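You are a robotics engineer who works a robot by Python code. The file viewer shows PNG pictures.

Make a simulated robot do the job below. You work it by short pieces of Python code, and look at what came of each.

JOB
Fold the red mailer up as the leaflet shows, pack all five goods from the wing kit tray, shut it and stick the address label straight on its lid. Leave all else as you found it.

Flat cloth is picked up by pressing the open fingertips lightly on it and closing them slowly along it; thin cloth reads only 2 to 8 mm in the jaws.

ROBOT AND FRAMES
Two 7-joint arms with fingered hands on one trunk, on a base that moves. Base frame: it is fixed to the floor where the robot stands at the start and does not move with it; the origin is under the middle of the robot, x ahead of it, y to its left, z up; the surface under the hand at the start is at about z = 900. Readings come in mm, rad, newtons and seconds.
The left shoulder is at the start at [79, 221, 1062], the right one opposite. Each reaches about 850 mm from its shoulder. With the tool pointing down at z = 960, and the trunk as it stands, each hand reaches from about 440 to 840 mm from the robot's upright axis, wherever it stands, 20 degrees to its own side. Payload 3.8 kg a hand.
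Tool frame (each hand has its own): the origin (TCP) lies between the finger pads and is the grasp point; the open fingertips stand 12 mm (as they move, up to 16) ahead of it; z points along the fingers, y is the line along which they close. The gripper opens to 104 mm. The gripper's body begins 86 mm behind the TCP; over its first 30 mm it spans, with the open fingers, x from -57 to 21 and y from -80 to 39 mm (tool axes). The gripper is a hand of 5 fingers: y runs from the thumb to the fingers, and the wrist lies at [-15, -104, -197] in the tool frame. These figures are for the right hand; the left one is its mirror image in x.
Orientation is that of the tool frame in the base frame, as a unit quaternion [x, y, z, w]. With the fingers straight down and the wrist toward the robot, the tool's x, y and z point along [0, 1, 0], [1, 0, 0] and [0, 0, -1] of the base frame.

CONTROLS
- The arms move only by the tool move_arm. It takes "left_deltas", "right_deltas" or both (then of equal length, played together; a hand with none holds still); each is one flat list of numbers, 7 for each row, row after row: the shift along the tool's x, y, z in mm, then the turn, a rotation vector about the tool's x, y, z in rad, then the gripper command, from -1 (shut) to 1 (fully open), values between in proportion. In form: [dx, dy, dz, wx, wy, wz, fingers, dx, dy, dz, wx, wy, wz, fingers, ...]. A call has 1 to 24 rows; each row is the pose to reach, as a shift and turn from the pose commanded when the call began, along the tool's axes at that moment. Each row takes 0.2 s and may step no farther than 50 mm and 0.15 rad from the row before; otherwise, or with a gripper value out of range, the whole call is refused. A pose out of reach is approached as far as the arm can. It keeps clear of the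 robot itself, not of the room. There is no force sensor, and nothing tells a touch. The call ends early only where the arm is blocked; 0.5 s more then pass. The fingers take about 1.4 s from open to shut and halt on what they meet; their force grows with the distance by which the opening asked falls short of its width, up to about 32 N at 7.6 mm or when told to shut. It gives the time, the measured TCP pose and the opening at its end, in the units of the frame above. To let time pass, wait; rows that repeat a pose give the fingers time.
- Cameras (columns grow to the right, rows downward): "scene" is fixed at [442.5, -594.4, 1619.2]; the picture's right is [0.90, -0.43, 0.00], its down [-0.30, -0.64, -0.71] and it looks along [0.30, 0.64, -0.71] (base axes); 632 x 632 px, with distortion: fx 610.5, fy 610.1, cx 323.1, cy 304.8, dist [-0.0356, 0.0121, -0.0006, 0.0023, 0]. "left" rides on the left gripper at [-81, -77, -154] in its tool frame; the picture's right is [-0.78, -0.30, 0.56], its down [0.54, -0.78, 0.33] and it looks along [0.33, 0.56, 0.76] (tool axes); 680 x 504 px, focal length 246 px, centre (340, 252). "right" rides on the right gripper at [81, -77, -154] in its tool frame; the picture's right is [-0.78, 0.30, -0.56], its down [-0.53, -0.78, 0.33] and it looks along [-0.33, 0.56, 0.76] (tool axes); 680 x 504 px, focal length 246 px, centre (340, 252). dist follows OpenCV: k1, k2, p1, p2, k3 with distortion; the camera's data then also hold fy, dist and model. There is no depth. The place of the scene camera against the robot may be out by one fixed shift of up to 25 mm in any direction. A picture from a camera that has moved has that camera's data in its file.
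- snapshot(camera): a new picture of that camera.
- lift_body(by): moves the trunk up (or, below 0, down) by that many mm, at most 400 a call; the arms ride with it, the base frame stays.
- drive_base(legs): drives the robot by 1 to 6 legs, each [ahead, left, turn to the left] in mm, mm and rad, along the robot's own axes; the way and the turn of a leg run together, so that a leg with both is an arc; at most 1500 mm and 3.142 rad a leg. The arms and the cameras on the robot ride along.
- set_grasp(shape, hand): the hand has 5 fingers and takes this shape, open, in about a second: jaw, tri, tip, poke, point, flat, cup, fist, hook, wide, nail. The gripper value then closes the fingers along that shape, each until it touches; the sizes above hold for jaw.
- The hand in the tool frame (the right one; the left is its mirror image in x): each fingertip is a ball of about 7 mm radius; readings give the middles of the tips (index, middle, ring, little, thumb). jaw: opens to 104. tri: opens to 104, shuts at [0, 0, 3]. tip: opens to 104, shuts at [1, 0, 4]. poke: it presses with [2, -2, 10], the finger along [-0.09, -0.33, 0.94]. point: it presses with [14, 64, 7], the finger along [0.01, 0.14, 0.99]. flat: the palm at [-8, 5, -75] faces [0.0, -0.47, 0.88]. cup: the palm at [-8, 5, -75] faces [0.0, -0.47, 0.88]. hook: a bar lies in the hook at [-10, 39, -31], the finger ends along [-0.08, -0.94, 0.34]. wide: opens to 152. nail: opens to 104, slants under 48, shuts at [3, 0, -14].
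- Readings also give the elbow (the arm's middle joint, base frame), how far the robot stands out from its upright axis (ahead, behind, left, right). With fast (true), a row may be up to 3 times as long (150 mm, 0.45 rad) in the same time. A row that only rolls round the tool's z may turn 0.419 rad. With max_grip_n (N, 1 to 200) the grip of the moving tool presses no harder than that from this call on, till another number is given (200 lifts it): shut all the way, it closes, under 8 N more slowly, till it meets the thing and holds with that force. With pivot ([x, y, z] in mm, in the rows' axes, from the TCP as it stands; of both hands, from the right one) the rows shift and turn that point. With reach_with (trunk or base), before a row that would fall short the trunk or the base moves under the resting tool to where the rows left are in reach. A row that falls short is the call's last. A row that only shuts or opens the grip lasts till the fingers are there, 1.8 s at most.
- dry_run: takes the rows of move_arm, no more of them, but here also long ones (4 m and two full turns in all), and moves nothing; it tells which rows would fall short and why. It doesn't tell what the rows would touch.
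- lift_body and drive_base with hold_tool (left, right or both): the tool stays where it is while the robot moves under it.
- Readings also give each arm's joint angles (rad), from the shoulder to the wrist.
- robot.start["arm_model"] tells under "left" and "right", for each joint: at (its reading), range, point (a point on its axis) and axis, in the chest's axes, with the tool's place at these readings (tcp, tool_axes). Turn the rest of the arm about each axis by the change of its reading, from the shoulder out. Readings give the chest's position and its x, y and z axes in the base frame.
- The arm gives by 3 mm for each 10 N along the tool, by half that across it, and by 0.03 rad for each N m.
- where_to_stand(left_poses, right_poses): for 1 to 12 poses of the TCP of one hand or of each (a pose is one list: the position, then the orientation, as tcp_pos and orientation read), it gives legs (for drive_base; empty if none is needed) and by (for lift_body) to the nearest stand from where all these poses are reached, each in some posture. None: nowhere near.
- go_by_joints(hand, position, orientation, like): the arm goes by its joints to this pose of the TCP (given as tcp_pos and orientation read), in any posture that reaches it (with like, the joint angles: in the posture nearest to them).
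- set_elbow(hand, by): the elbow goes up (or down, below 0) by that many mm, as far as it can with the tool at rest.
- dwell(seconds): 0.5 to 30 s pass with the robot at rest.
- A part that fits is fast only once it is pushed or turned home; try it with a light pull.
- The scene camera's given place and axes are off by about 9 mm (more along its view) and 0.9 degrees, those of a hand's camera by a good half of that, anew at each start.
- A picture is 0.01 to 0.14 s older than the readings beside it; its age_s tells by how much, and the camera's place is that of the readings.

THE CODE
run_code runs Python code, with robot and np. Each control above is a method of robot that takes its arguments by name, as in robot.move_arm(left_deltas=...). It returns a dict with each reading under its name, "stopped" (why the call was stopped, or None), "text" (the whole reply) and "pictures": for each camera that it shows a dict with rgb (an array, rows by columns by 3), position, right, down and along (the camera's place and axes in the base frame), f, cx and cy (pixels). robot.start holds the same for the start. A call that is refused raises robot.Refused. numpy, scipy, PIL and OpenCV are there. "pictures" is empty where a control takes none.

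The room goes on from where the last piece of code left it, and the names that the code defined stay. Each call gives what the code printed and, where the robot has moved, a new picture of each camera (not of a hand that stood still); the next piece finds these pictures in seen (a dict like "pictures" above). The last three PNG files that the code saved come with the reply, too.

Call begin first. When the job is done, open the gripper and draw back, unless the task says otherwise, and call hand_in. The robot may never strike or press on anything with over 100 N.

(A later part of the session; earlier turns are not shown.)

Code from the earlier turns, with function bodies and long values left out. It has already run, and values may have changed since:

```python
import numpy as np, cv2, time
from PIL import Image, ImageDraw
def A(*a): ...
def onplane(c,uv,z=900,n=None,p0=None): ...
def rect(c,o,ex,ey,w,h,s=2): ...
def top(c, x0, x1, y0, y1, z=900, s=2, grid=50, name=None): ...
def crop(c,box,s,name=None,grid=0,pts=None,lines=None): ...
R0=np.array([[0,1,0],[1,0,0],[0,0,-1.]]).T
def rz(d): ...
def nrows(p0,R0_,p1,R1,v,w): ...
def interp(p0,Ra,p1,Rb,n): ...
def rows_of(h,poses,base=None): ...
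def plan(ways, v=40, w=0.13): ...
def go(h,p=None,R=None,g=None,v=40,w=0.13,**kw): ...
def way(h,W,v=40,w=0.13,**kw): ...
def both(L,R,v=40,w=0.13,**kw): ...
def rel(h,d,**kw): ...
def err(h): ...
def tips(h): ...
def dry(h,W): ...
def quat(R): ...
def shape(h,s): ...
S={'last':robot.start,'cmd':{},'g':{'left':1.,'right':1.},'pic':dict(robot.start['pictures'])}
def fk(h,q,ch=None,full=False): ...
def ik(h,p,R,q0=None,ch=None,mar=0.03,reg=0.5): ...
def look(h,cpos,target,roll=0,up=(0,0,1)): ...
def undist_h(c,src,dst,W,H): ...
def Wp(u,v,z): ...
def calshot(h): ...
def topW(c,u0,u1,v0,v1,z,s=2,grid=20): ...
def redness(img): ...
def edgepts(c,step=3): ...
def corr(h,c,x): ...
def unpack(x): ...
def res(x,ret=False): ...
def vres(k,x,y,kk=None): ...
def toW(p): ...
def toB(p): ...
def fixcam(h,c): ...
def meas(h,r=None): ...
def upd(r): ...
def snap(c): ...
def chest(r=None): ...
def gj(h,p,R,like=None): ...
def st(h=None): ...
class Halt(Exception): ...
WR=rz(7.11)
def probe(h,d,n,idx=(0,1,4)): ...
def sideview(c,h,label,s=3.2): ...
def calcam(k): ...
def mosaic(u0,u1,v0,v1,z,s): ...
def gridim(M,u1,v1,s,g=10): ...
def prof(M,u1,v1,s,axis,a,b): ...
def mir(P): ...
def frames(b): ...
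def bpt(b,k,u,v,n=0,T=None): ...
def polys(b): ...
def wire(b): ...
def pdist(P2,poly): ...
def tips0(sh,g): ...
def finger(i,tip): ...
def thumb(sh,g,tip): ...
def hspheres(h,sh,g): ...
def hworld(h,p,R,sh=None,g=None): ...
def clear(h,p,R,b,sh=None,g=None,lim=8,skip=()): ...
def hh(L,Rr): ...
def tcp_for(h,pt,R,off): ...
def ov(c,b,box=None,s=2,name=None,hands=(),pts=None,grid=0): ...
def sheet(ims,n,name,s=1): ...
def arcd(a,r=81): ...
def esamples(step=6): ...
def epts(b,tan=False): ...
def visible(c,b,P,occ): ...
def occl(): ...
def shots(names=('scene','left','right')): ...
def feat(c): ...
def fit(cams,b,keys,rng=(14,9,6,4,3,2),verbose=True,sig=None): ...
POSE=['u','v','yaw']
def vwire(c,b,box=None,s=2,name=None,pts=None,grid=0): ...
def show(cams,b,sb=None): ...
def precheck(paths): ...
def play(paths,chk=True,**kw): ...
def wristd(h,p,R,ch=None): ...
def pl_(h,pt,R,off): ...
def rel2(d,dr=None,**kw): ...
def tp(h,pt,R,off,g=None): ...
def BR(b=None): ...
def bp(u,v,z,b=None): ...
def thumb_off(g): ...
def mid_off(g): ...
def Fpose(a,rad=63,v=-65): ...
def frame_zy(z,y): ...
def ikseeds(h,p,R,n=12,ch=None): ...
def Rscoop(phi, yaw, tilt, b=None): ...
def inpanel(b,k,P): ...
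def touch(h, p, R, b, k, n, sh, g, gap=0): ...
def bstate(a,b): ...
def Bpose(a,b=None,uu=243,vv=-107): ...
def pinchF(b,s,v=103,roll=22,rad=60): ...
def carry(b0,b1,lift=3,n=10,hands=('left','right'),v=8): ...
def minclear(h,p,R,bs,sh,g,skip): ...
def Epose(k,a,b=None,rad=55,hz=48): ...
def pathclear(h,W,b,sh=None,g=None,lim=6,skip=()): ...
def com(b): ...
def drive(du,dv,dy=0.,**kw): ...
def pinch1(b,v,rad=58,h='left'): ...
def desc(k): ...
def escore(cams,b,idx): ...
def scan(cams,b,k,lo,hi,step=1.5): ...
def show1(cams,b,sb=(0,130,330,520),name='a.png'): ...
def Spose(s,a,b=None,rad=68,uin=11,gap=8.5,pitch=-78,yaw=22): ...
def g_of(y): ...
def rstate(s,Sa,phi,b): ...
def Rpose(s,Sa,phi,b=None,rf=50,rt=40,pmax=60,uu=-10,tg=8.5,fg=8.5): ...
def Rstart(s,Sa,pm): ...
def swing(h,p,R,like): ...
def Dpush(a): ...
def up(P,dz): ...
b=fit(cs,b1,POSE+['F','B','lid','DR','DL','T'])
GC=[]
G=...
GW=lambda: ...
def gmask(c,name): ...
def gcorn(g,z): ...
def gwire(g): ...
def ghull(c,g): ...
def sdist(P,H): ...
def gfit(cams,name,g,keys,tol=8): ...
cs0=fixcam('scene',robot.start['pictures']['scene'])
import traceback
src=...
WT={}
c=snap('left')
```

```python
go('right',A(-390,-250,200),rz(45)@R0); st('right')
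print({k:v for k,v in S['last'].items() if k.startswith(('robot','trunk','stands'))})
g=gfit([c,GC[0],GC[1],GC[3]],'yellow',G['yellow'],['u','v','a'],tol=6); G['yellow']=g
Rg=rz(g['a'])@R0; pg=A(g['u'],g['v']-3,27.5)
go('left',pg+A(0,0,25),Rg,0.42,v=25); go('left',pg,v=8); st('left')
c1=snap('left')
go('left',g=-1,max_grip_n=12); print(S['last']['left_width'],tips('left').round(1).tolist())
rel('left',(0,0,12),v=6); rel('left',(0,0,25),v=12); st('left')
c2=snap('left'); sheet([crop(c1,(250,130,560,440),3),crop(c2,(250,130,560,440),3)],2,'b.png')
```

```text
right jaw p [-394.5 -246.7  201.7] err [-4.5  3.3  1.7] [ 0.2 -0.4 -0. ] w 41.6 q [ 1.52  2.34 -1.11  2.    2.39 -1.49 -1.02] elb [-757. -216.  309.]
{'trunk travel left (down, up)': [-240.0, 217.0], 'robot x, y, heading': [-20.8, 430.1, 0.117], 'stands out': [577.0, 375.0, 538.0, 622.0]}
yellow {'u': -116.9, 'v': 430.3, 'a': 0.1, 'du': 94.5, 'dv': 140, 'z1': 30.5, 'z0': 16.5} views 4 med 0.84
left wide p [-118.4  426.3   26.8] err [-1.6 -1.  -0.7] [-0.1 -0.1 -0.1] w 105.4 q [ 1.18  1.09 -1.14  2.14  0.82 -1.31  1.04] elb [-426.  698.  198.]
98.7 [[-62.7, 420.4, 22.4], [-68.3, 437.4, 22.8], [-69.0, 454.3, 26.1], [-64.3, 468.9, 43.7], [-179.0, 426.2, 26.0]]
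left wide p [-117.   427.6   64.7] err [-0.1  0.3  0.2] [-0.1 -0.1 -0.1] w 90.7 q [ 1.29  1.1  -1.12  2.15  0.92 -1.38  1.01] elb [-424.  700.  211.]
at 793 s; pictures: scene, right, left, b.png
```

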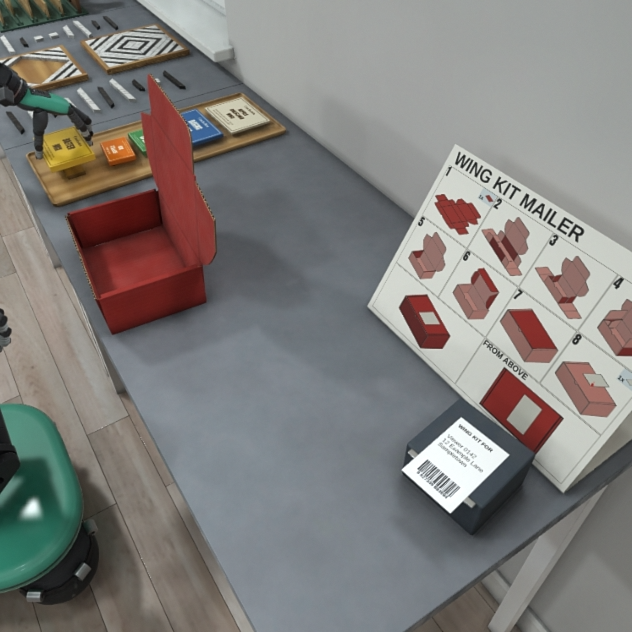

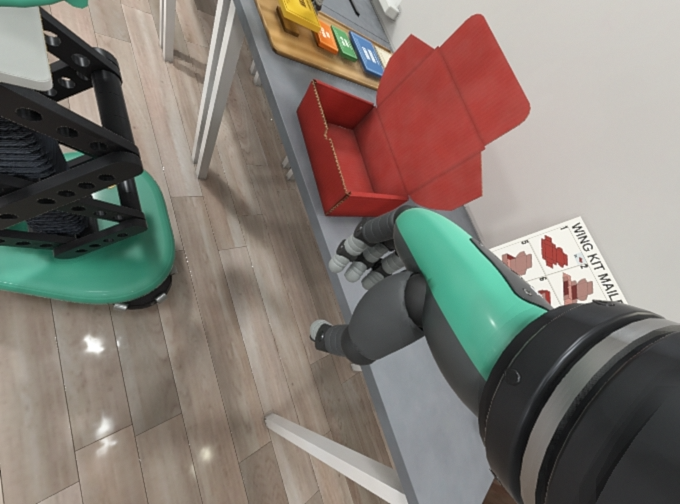

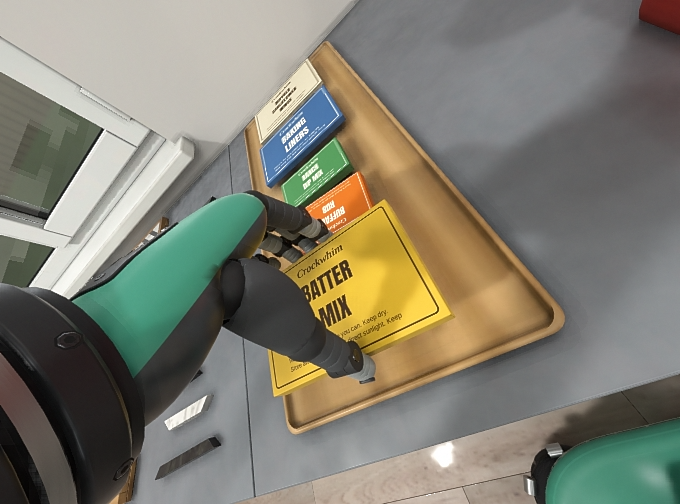

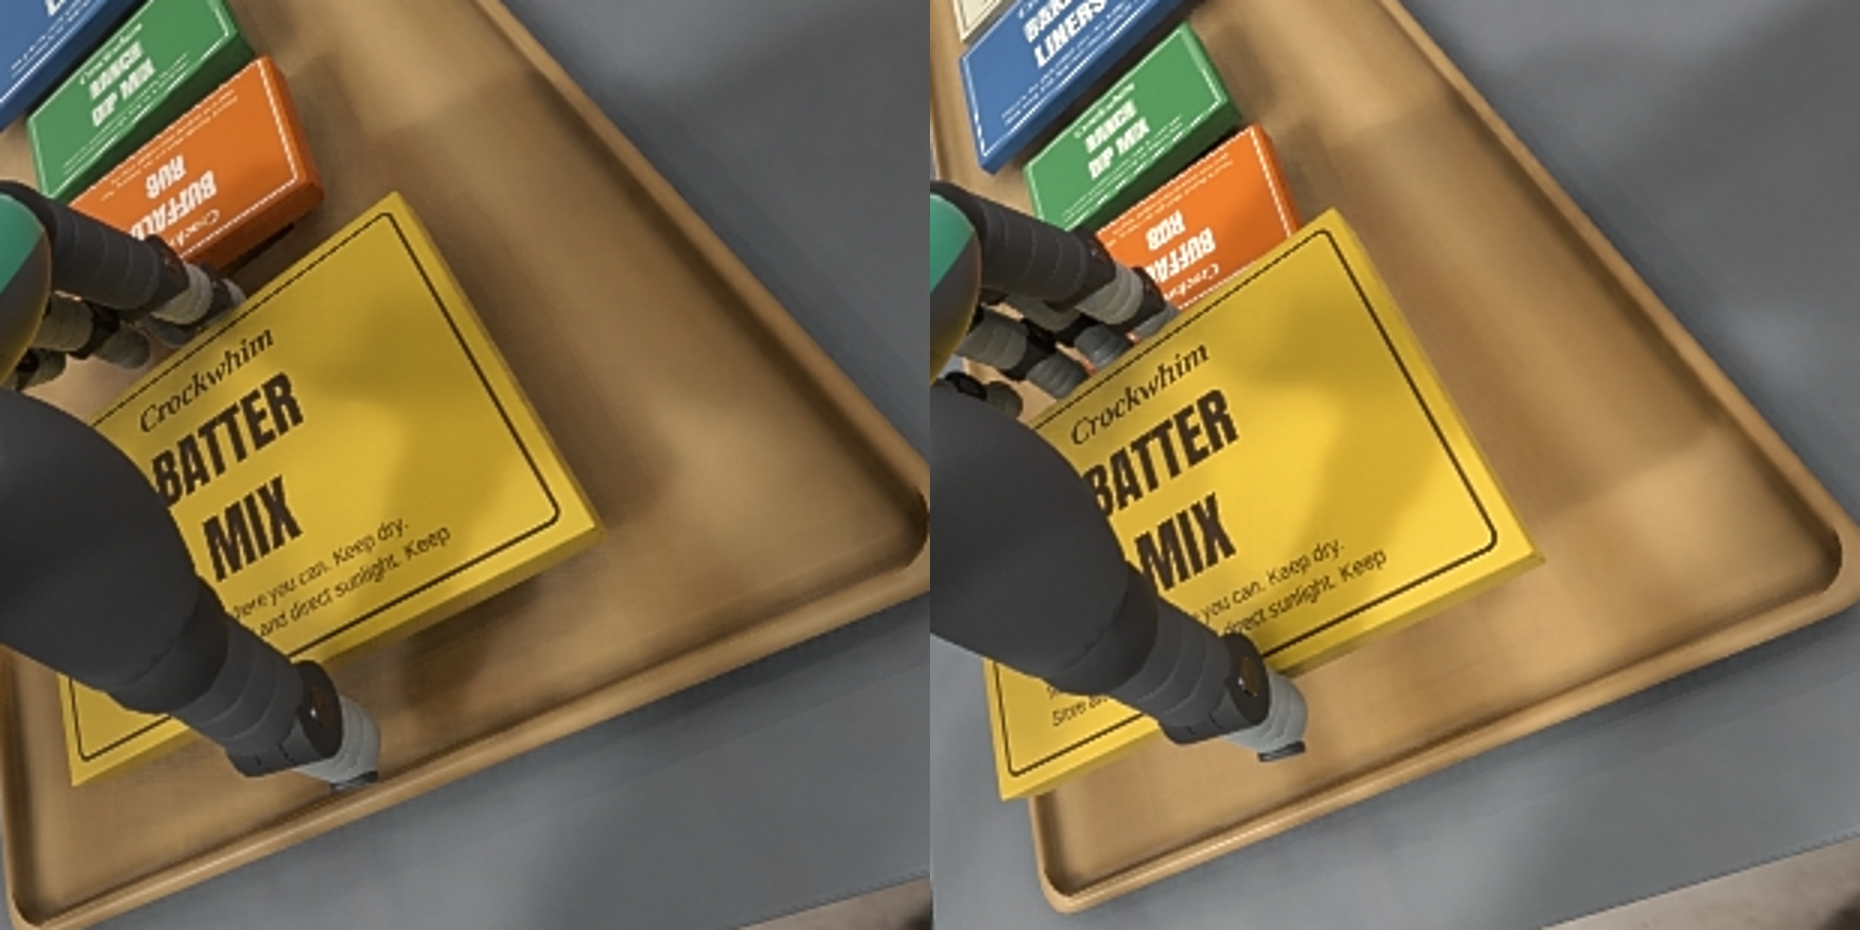

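```python
def held(name,cams,dz):
    g=dict(G[name]); p,R=meas('left'); g.update(z0=g['z0']+dz,z1=g['z1']+dz,u=g['u']+p[0]-pg[0],v=g['v']+p[1]-pg[1]); g=gfit(cams,name,g,['u','v','a'],tol=10)
    off=R.T@(A(g['u'],g['v'],g['z0'])-p); ya=g['a']-np.degrees(np.arctan2(-R[0,0],R[1,0])); print('in hand',off.round(1),'yaw',round(ya,1)); return off,ya
off,ya=held('yellow',[c2,snap('scene')],37)
print(tips('left').round(1).tolist())
Rp=BR()@rz(-ya)@R0; pp=bp(-1,0,2.5)-Rp@off; print(pp,clear('left',pp,Rp,b,'jaw',0.95,lim=15))
pc=S['cmd']['left'][0]
W=[(A(pc[0]-8,pc[1],135),),(A(-128,200,135),Rp),(A(pp[0]-4,pp[1],135),Rp)]
print(pathclear('left',W,b,'jaw',0.9,lim=25)); way('left',W,v=25)
cs=shots(); b=fit(cs,b,POSE+['F','B','lid'],rng=(5,3,2)); BX=dict(b); show1(cs,b,(0,60,330,450)); st('left')
```

```text
yellow {'u': -117.8, 'v': 433.7, 'a': -0.1, 'du': 94.5, 'dv': 140, 'z1': 67.5, 'z0': 53.5} views 2 med 1.01
in hand [ 6.1 -0.9 11.2] yaw -0.1
[[-67.4, 421.6, 59.5], [-68.2, 439.1, 60.7], [-67.7, 455.9, 64.9], [-72.2, 469.5, 78.8], [-173.4, 426.2, 61.5]]
[-118.266   16.179   13.69 ] {'base': ('idx3', -0.8), 'B': ('mid2', 9.6), 'table': ('idx3', 1.0)}
{'lid': ('mid2', 24.1, '33/34')}
fit u=-117.8 v=22.0 yaw=-5.1 F=87.0 B=87.0 lid=-3.4 rms 0.17
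left wide p [-123.7   15.2  135.1] err [-1.4 -1.   0.1] [-0.1 -0.2 -0.2] w 90.8 q [ 1.78 -0.22 -1.44  1.23  0.97 -1.55  1.33] elb [-292.  362.  289.]
at 798 s; pictures: scene, left, a.png
```

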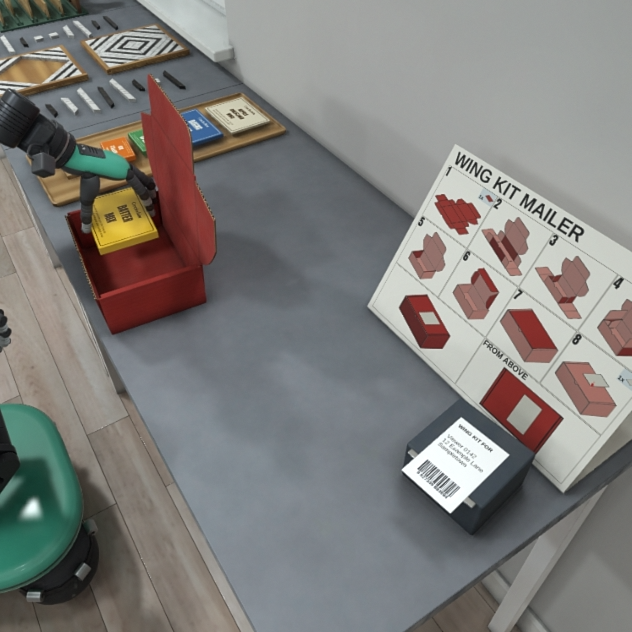

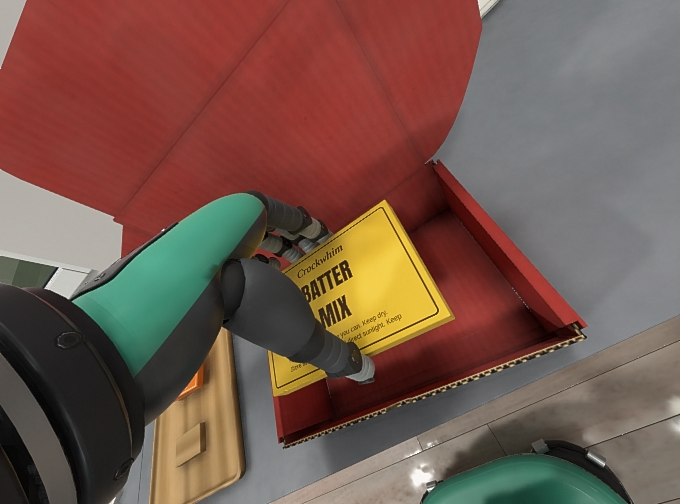

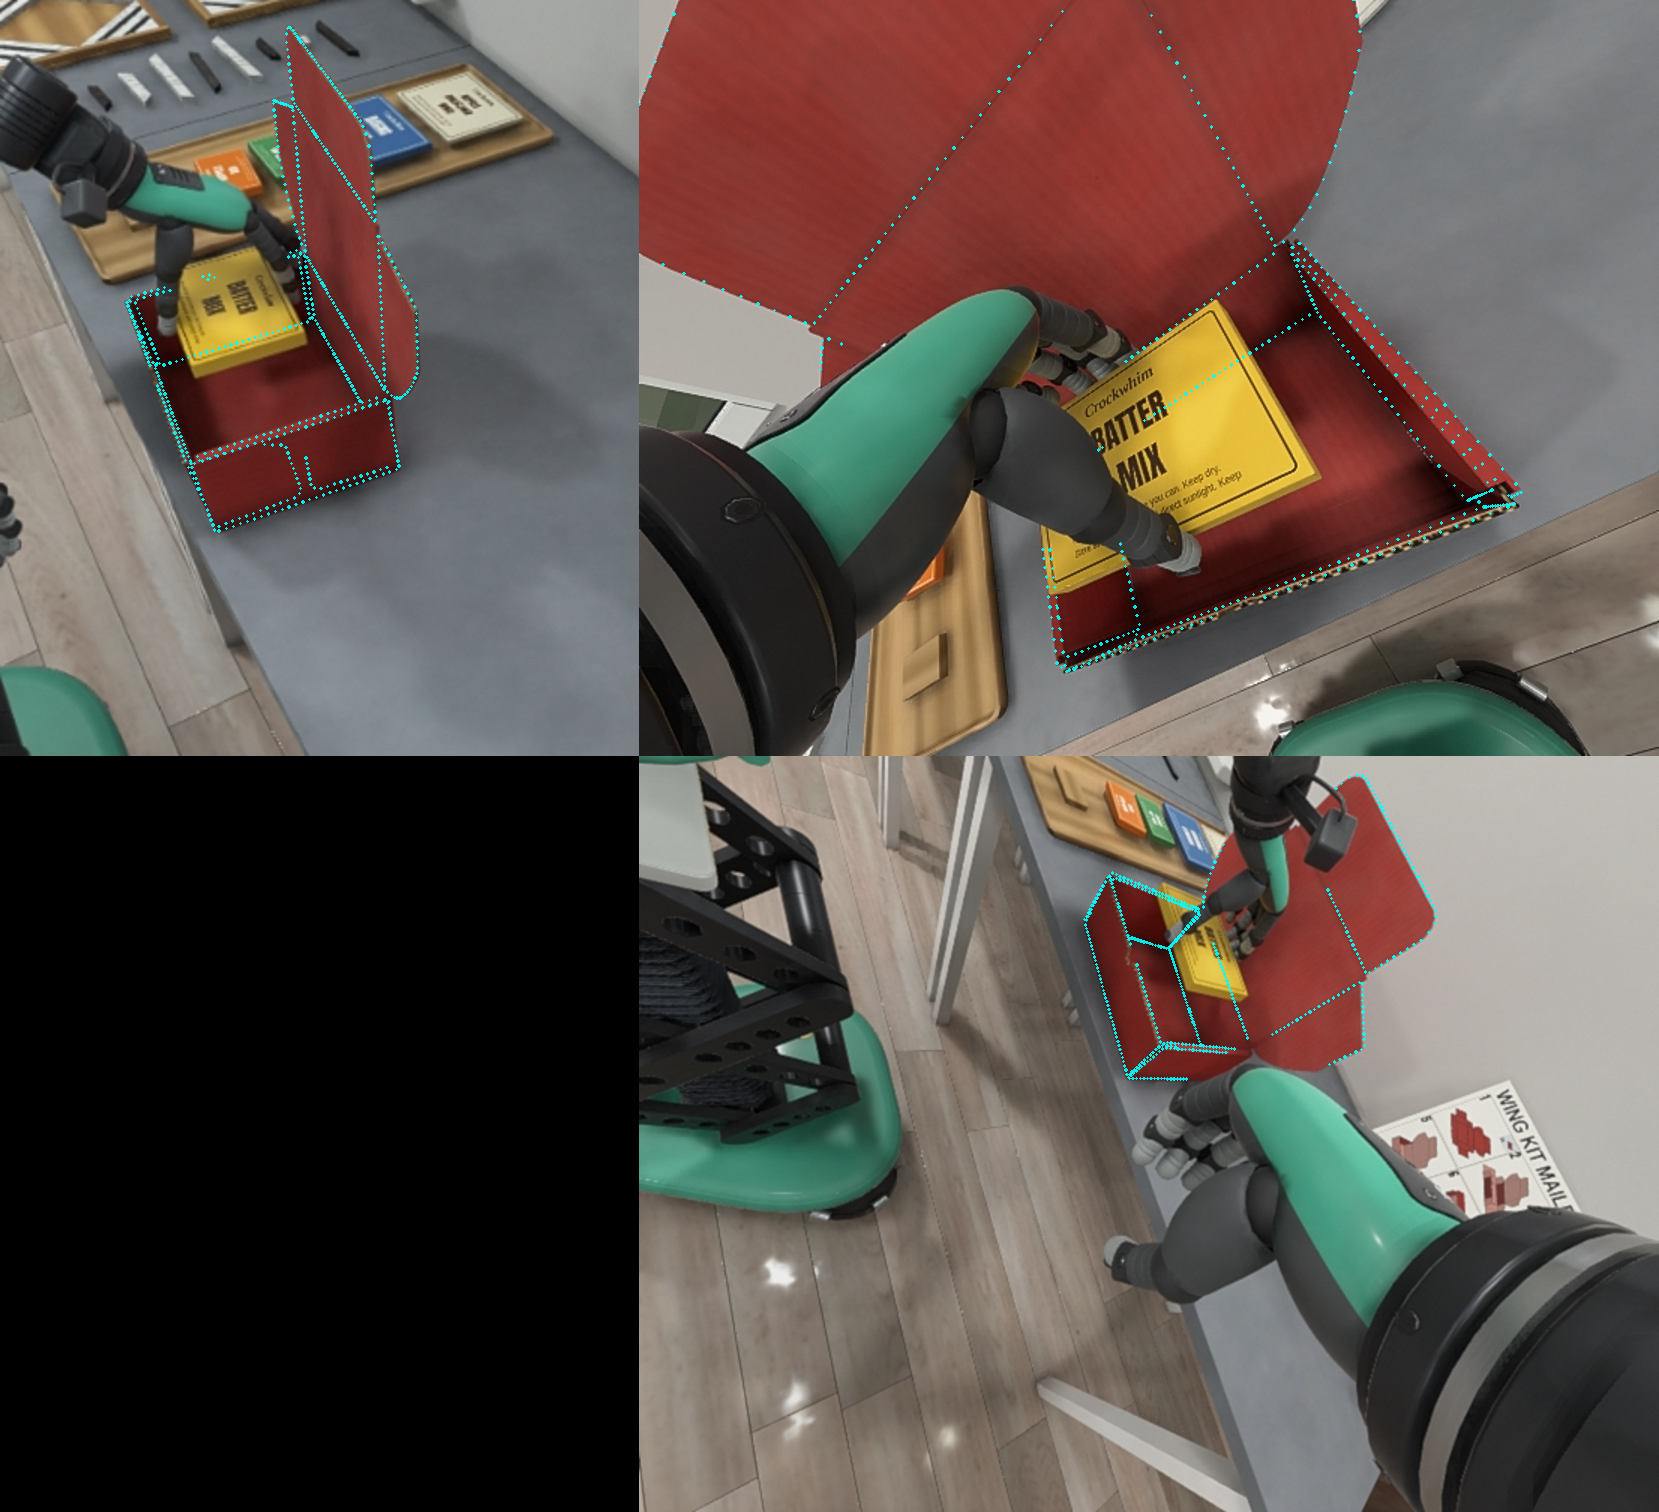

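```python
pp=bp(0,0,2.5)-Rp@off
go('left',pp+A(0,0,20),Rp,v=18); go('left',pp+A(0,0,0.5),v=5); st('left')
go('left',g=0.42); upd(robot.dwell(seconds=0.5)); print(S['last']['left_width'])
rel('left',(0,0,25),v=10); rel('left',(-5,0,100),v=25)
cs=shots(); b=fit(cs,b,POSE+['F','B','lid'],rng=(5,3,2)); BX=dict(b)
P={}; P['yellow']=gfit(cs,'yellow',dict(G['yellow'],u=b['u'],v=b['v'],a=b['yaw'],z0=2.5,z1=16.5),['u','v','a','z1'],tol=8)
# robot body vs table
cR=cs[2]; crop(cR,(0,0,340,340),3,'b.png',grid=20)
```

```text
left wide p [-119.2   14.9   15. ] err [-1.8 -1.   0.8] [-0.2 -0.1 -0.2] w 90.8 q [ 1.58 -0.21 -1.6   1.22  0.83 -1.4   1.42] elb [-293.  360.  230.]
101.2
fit u=-117.9 v=21.6 yaw=-5.1 F=86.7 B=86.8 lid=-3.0 rms 0.18
yellow {'u': -120.4, 'v': 22.9, 'a': -5.4, 'du': 94.5, 'dv': 140, 'z1': 8.9, 'z0': 2.5} views 3 med 0.59
at 810 s; pictures: scene, left, b.png
```

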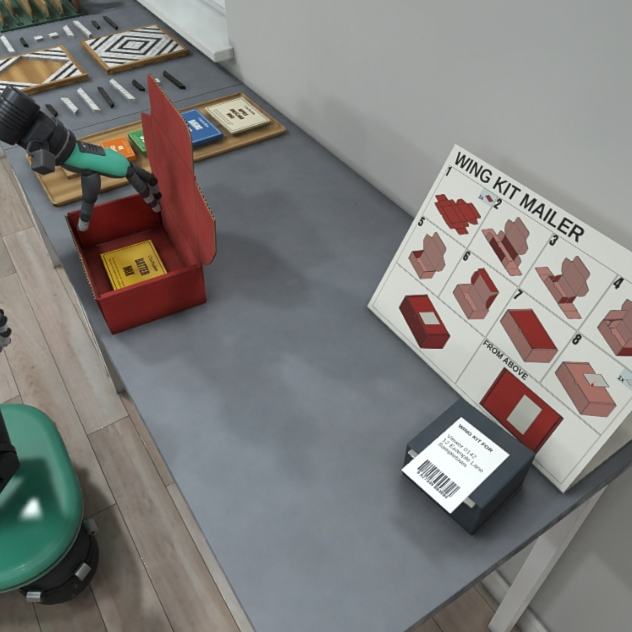

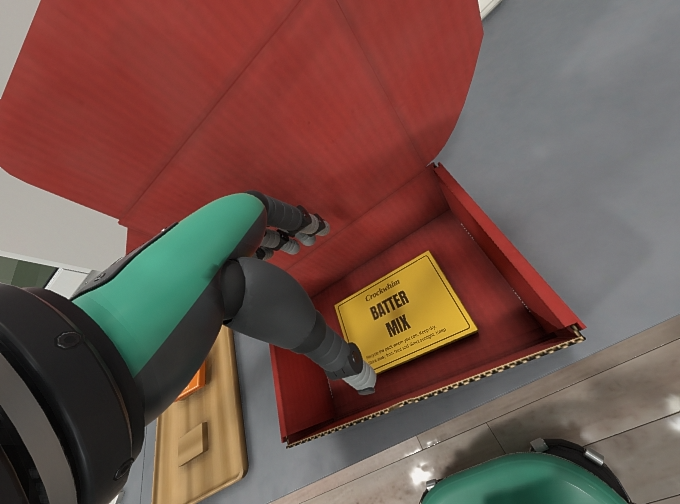

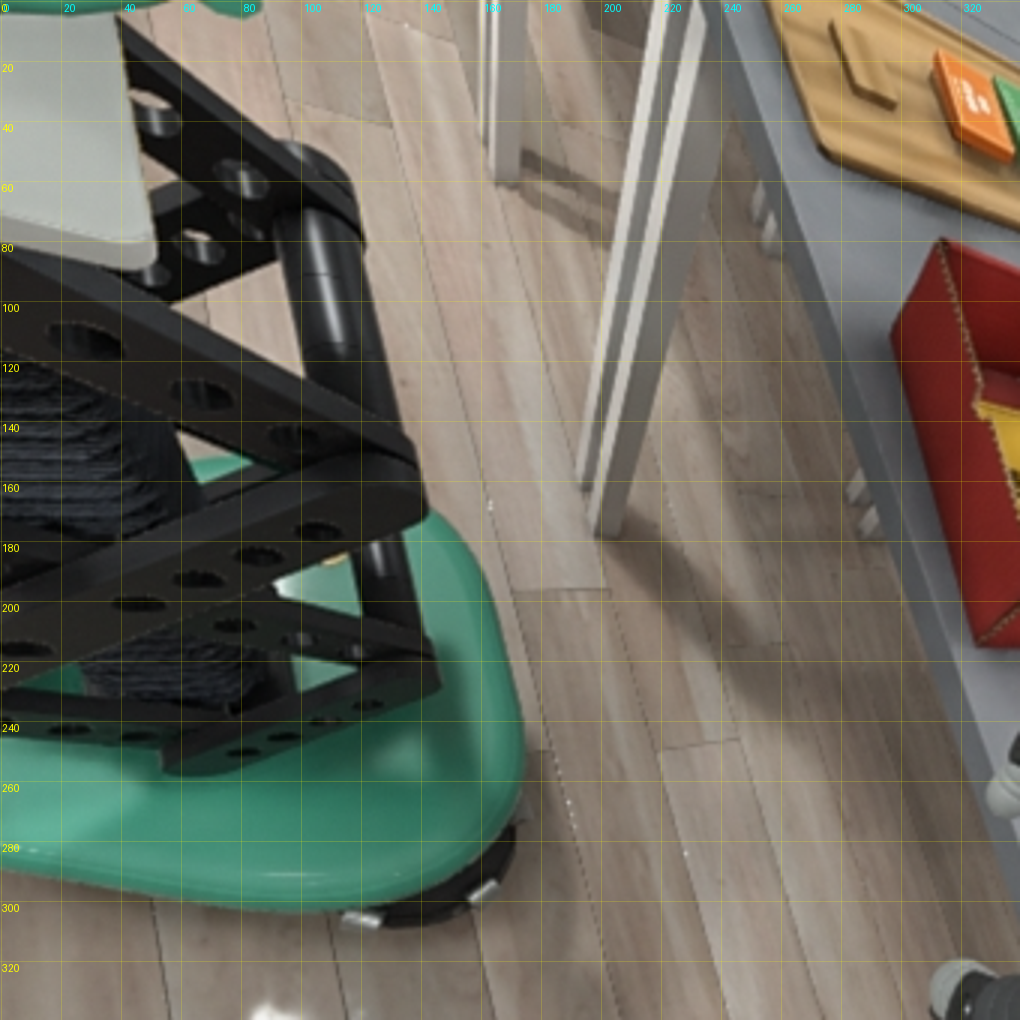

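```python
print(toW([-20.8,430.1,0]),cR['position'])
for nm,uv in [('knee',(141,160)),('low knee',(146,222)),('plate',(52,88)),('base',(175,250))]:
    print(nm,[onplane(cR,uv,n=A(0,1,0),p0=A(0,v,0)).round(0) for v in (60,110,160)])
print('leg foot',onplane(cR,(201,178),z=-900).round(0)); print('handle',onplane(cR,(285,168),z=-80).round(0),onplane(cR,(252,68),z=-80).round(0))
for n in ('blue','cream'):
    g=G[n]; r=robot.where_to_stand(left_poses=[[float(x) for x in toB(A(g['u'],g['v'],z))]+quat(WR@R0) for z in (22,130)]); print(n,r['text'])
```

```text
[-613.548  229.204 -900.   ] [-507.947 -248.308  362.298]
knee [array([-474.,   60.,  -74.]), array([-468.,  110., -144.]), array([-463.,  160., -215.])]
low knee [array([-474.,   60., -313.]), array([-469.,  110., -422.]), array([-463.,  160., -532.])]
plate [array([-545.,   60.,   45.]), array([-551.,  110.,   -6.]), array([-557.,  160.,  -58.])]
base [array([-406.,   60., -544.]), array([-389.,  110., -691.]), array([-372.,  160., -837.])]
leg foot [-176.  555. -900.]
handle [-209.   64.  -80.] [-206.  350.  -80.]
blue legs: [[150.0, 0.0, 0.0]]
by: 0.0
cream legs: [[225.0, 0.0, 0.0], [0.0, 0.0, -0.262]]
by: 0.0
at 811 s; pictures: scene, left
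```

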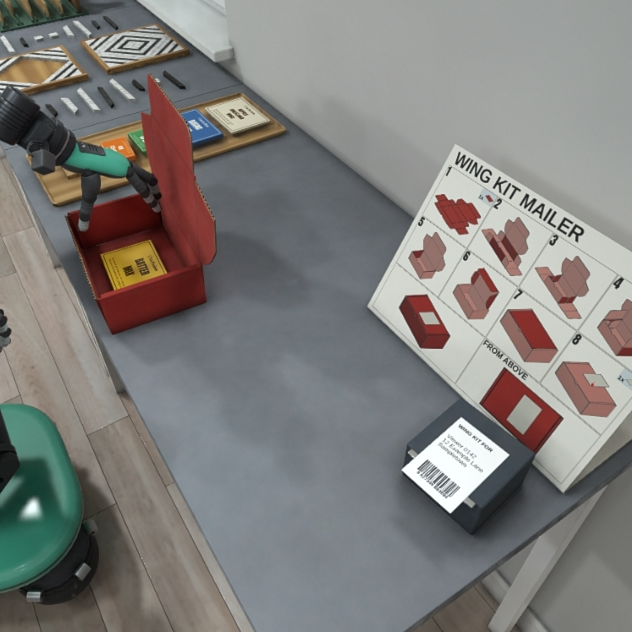

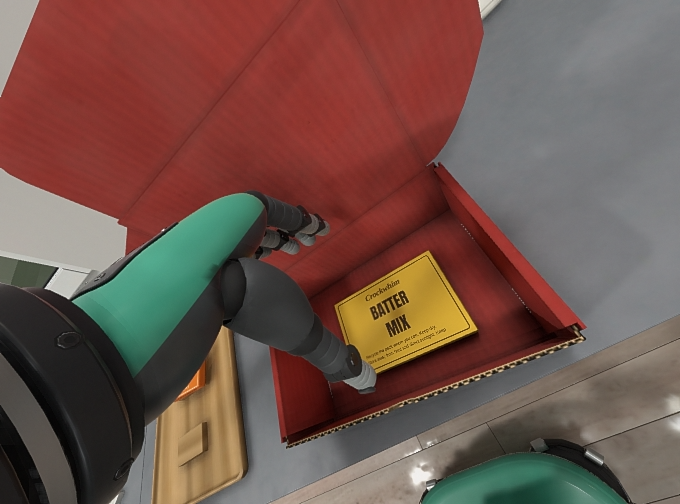

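```python
W=[(A(-130,200,140),R0),(A(-60,428,140),R0)]
print(pathclear('left',W,b,'jaw',1,lim=25)); way('left',W)
drive(172,0); st()
go('left',A(169,430,100),R0,0.45); c3=snap('left')
go('left',A(169,430,60),R0,v=20); c4=snap('left')
sc=snap('scene')
for n in ('blue','cream','green'): G[n]=gfit([c3,c4,GC[1],sc,cs0],n,G[n],['u','v','a'],tol=6)
ims=[top(c,100,360,340,520,z=z,s=4,grid=20) for c,z in ((c3,24),(c4,24))]; sheet(ims,2,'a.png')
crop(c4,(230,60,480,330),4.5,'b.png',lines=GW())
```

```text
{}
chest [-443.  232.  272.] hd -0.3
left wide p [109.3 426.2 142.5] err [0. 0. 0.] [0. 0. 0.] w 106.1 q [ 1.75  1.   -1.44  1.89  1.15 -1.34  0.93] elb [-216.  681.  285.]
right jaw p [-224.4 -248.   203.3] err [0. 0. 0.] [0. 0. 0.] w 41.6 q [ 1.52  2.34 -1.11  2.    2.39 -1.48 -1.02] elb [-583. -217.  311.]
blue {'u': 171.0, 'v': 432.0, 'a': 0.4, 'du': 99, 'dv': 147, 'z1': 24, 'z0': 16.5} views 5 med 0.60
cream {'u': 293.4, 'v': 431.3, 'a': 0.2, 'du': 104.0, 'dv': 143.9, 'z1': 21, 'z0': 16.5} views 5 med 0.88
green {'u': 61.5, 'v': 429.7, 'a': -0.0, 'du': 58, 'dv': 99, 'z1': 27.5, 'z0': 16.5} views 5 med 0.87
at 818 s; pictures: scene, right, left, a.png, b.png
```

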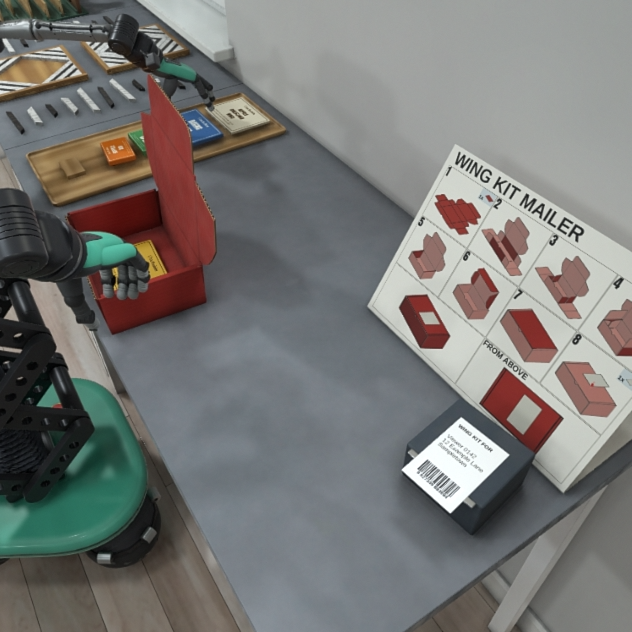

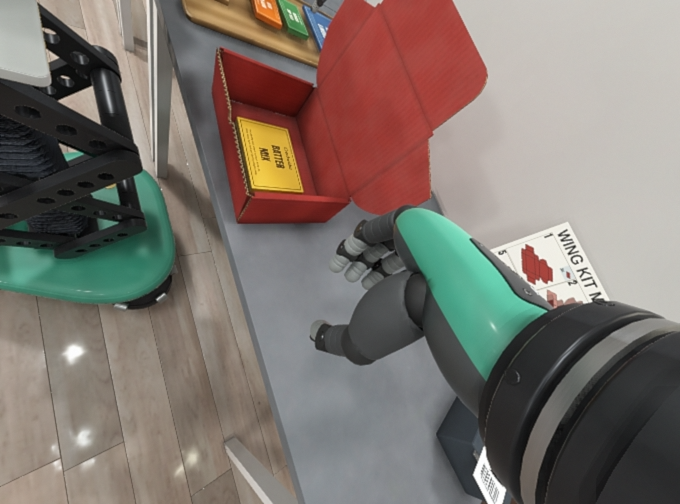

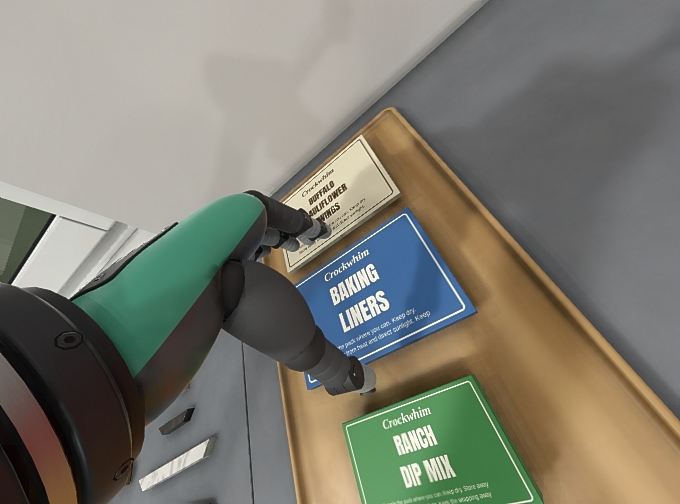

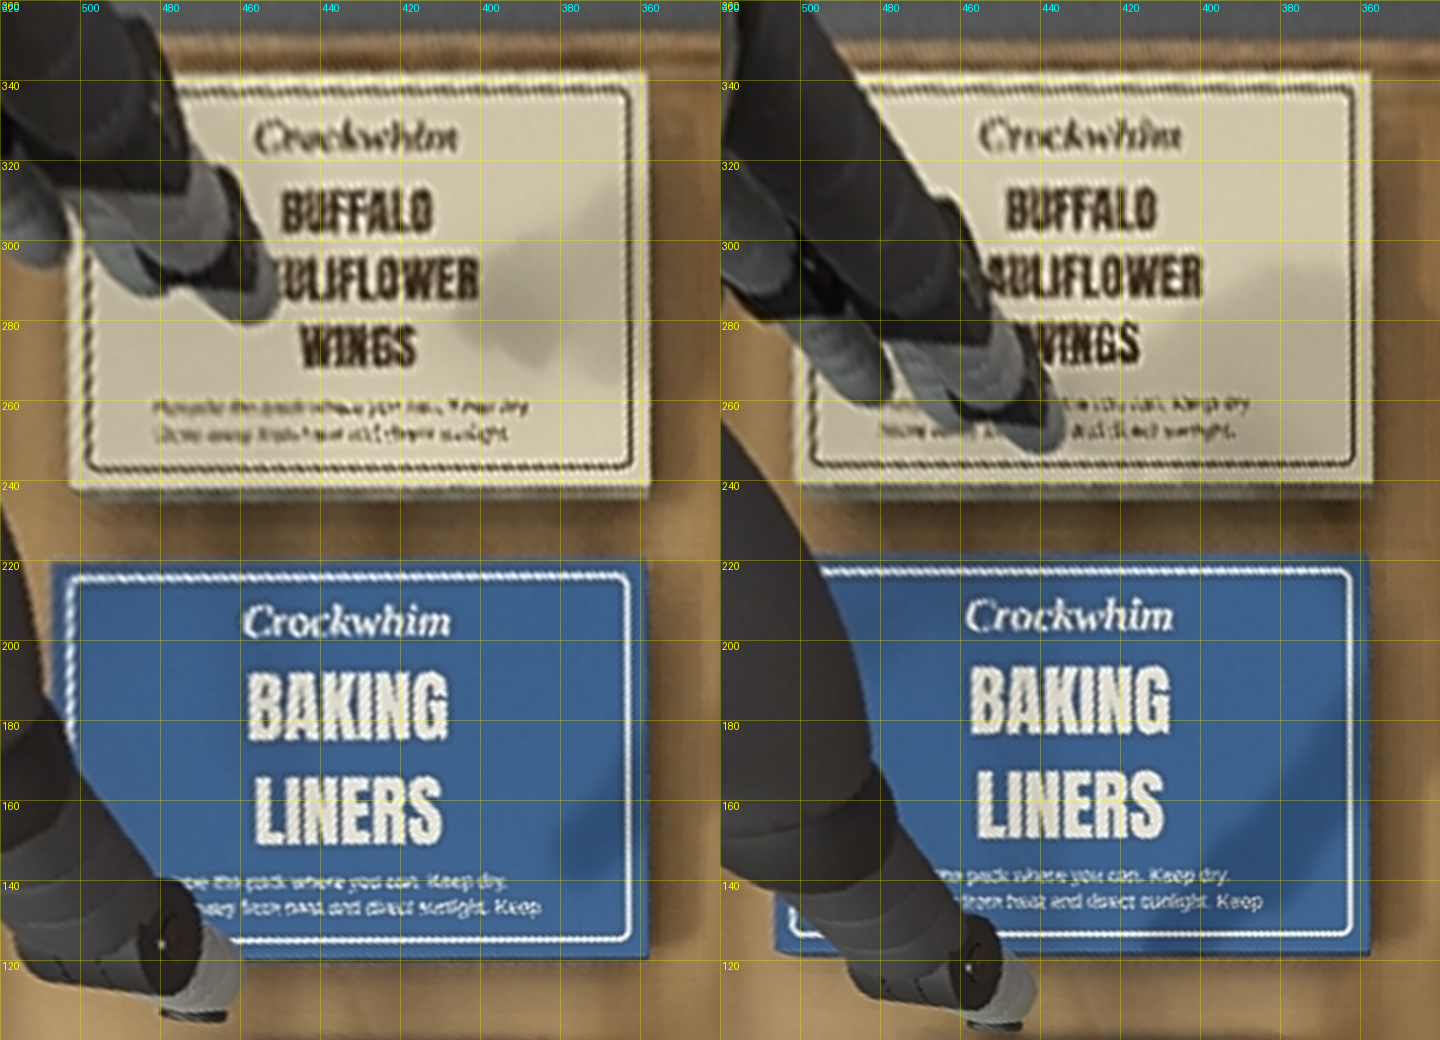

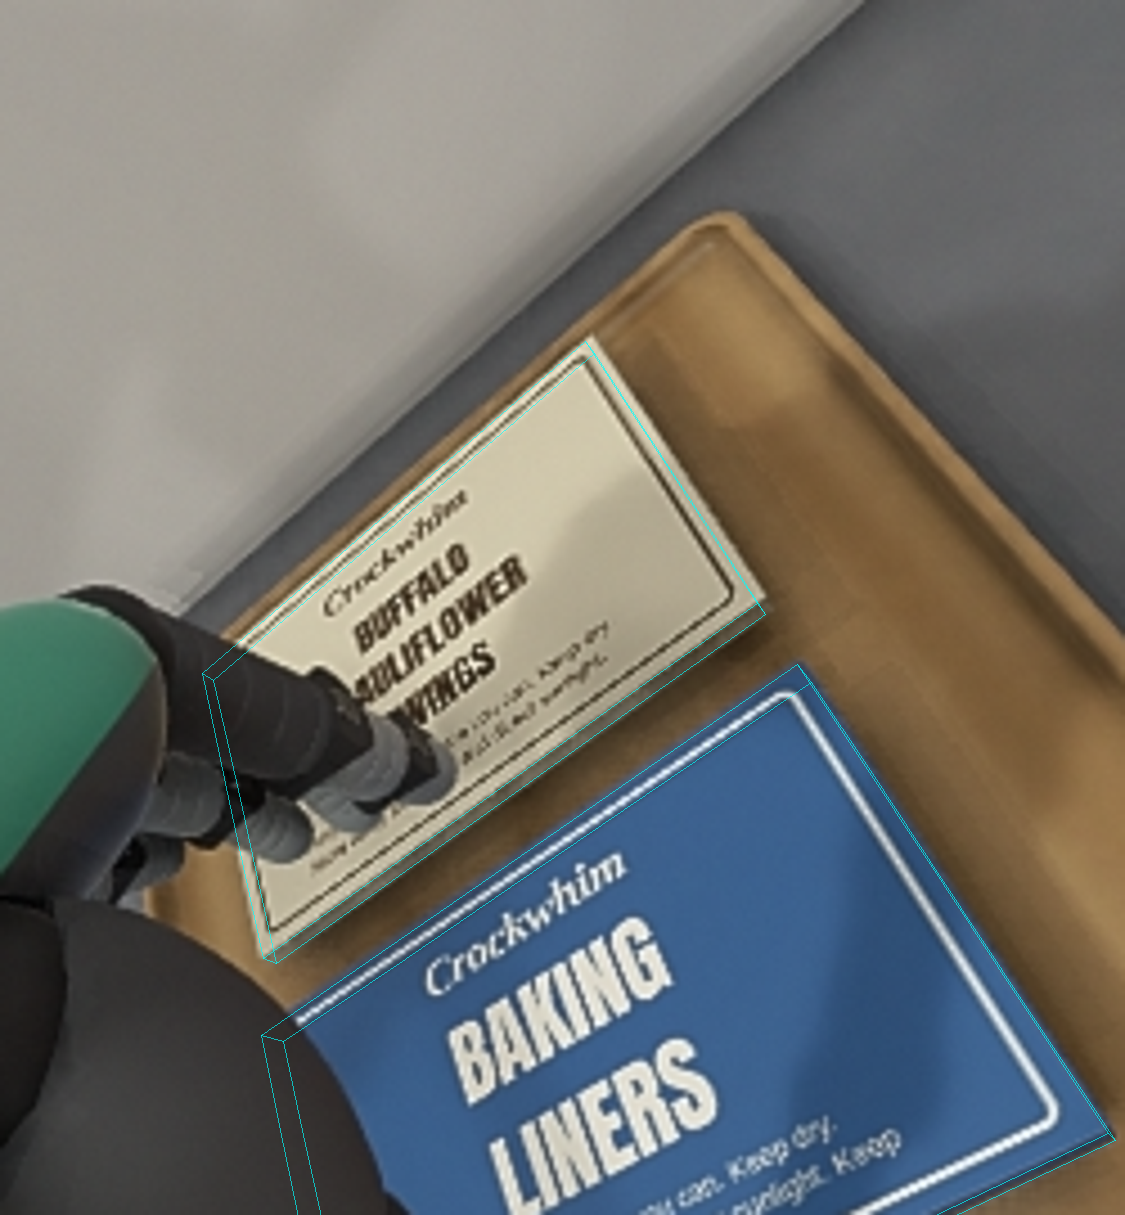

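```python
G['blue'].update(du=100,dv=148,z1=24.3,z0=17); G['cream'].update(u=292,v=430.5,du=104,dv=145,z1=22,z0=17)
def goabs(h,p,R=None,**kw):
    # move by the difference to the measured pose, so that the reading's noise cancels with that of the picture
    pm,Rm=meas(h); pc,Rc=S['cmd'][h]; return go(h,pc+np.array(p,float)-pm,R,**kw)
def edges(c,g,z=None):
    # top-face edges along u from a rectified strip
    z=g['z1'] if z is None else z; s=8; out=[]
    for sg in (-1,1):
        o=A(g['u'],g['v'],z)+rz(g['a'])@A(sg*g['du']/2-8,-g['dv']/2+8,0)
        im=rect(c,o,rz(g['a'])@A(1,0,0),rz(g['a'])@A(0,1,0),16,30,s).astype(float).mean(0); out.append(im)
    return out
print(meas('left')[0],S['cmd']['left'][0])
go('left',g=0.42)
goabs('left',A(169.8,429,42),v=10); c5=snap('left'); st('left'); print(tips('left').round(1).tolist())
im=top(c5,100,260,340,480,z=24.3,s=6,grid=10); d=ImageDraw.Draw(im)
for t in tips('left')[[0,1,4]]:
    x,y=(480-t[1])*6,(260-t[0])*6; d.ellipse([x-44,y-44,x+44,y+44],outline=(255,0,0))
im.save('a.png')
```

```text
[170.931 432.368  57.9  ] [169. 430.  60.]
left wide p [168.2 428.5  42.7] err [ 0.4  1.7 -1.4] [-0.2 -0.2  0.1] w 106.0 q [ 1.59  0.87 -1.52  1.65  1.01 -1.11  0.91] elb [-188.  653.  250.]
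[[224.8, 422.8, 40.5], [229.4, 440.0, 40.0], [229.8, 455.4, 44.0], [227.0, 473.1, 64.0], [106.3, 428.6, 41.0]]
at 819 s; pictures: scene, left, a.png
```

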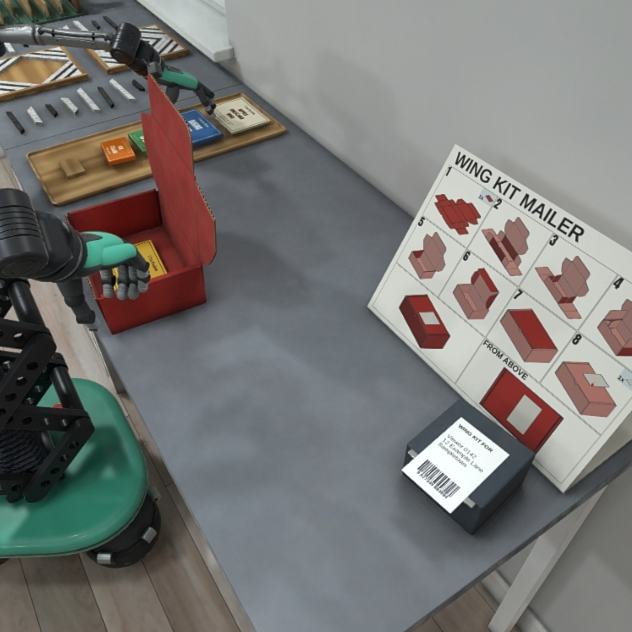

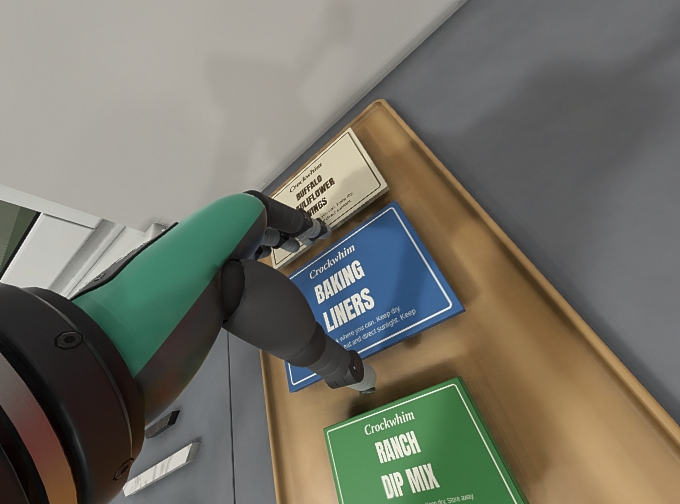

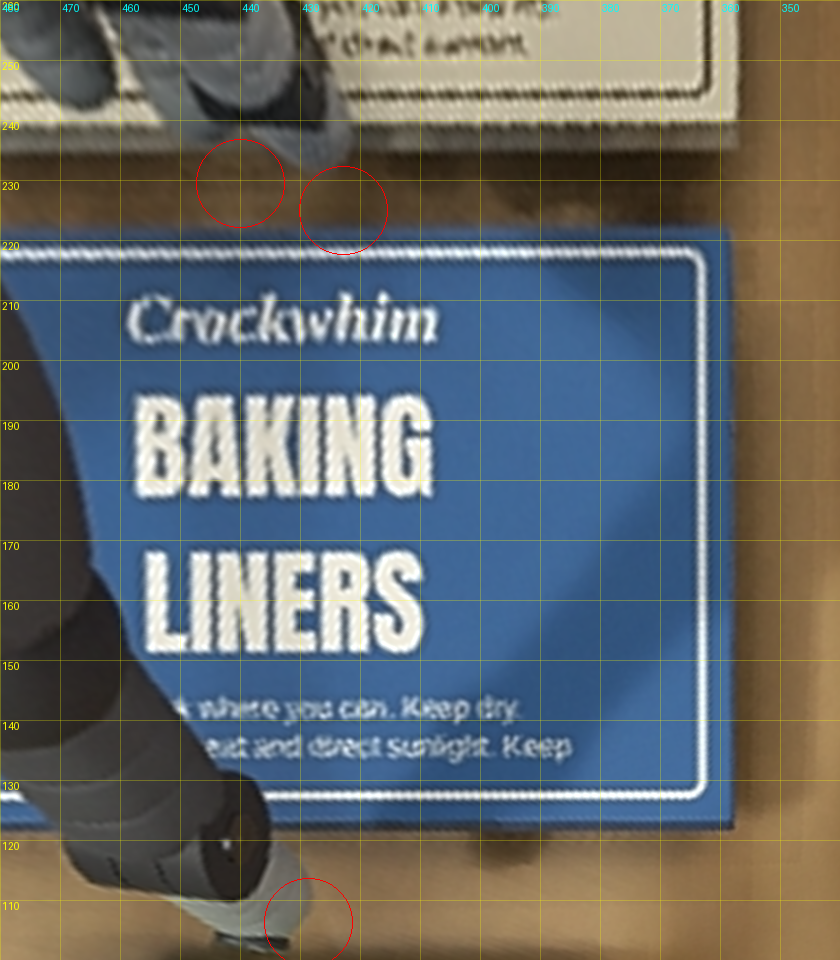

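```python
go('left',g=0.62); go('left',g=0.5); upd(robot.dwell(seconds=0.5)); c5=snap('left'); T=tips('left'); print(T.round(1).tolist())
g=gfit([c5],'blue',G['blue'],['u','v'],tol=5); far=g['u']+g['du']/2; print('far edge',far)
du=far+9.3-0.5*(T[:3,0].min()+T[:3,0].max()); print('shift',du,'spread',np.ptp(T[:3,0]))
if np.ptp(T[:3,0])<3:
    rel('left',(du,0,0),v=5); pm=meas('left')[0]
    go('left',A(S['cmd']['left'][0][0],S['cmd']['left'][0][1],24),v=5); st('left'); print(tips('left').round(1).tolist())
c6=snap('left'); crop(c6,(230,120,500,420),3.5,'b.png',lines=GW())
```

```text
[[225.3, 423.5, 40.6], [231.8, 439.9, 42.9], [232.6, 456.3, 45.4], [230.0, 472.2, 66.2], [104.3, 428.7, 43.3]]
blue {'u': 171.3, 'v': 432.5, 'a': 0.4, 'du': 100, 'dv': 148, 'z1': 24.3, 'z0': 17} views 1 med 0.33
far edge 221.26641153447423
shift 1.621549648539002 spread 7.325047715101107
at 825 s; pictures: scene, left, b.png
```

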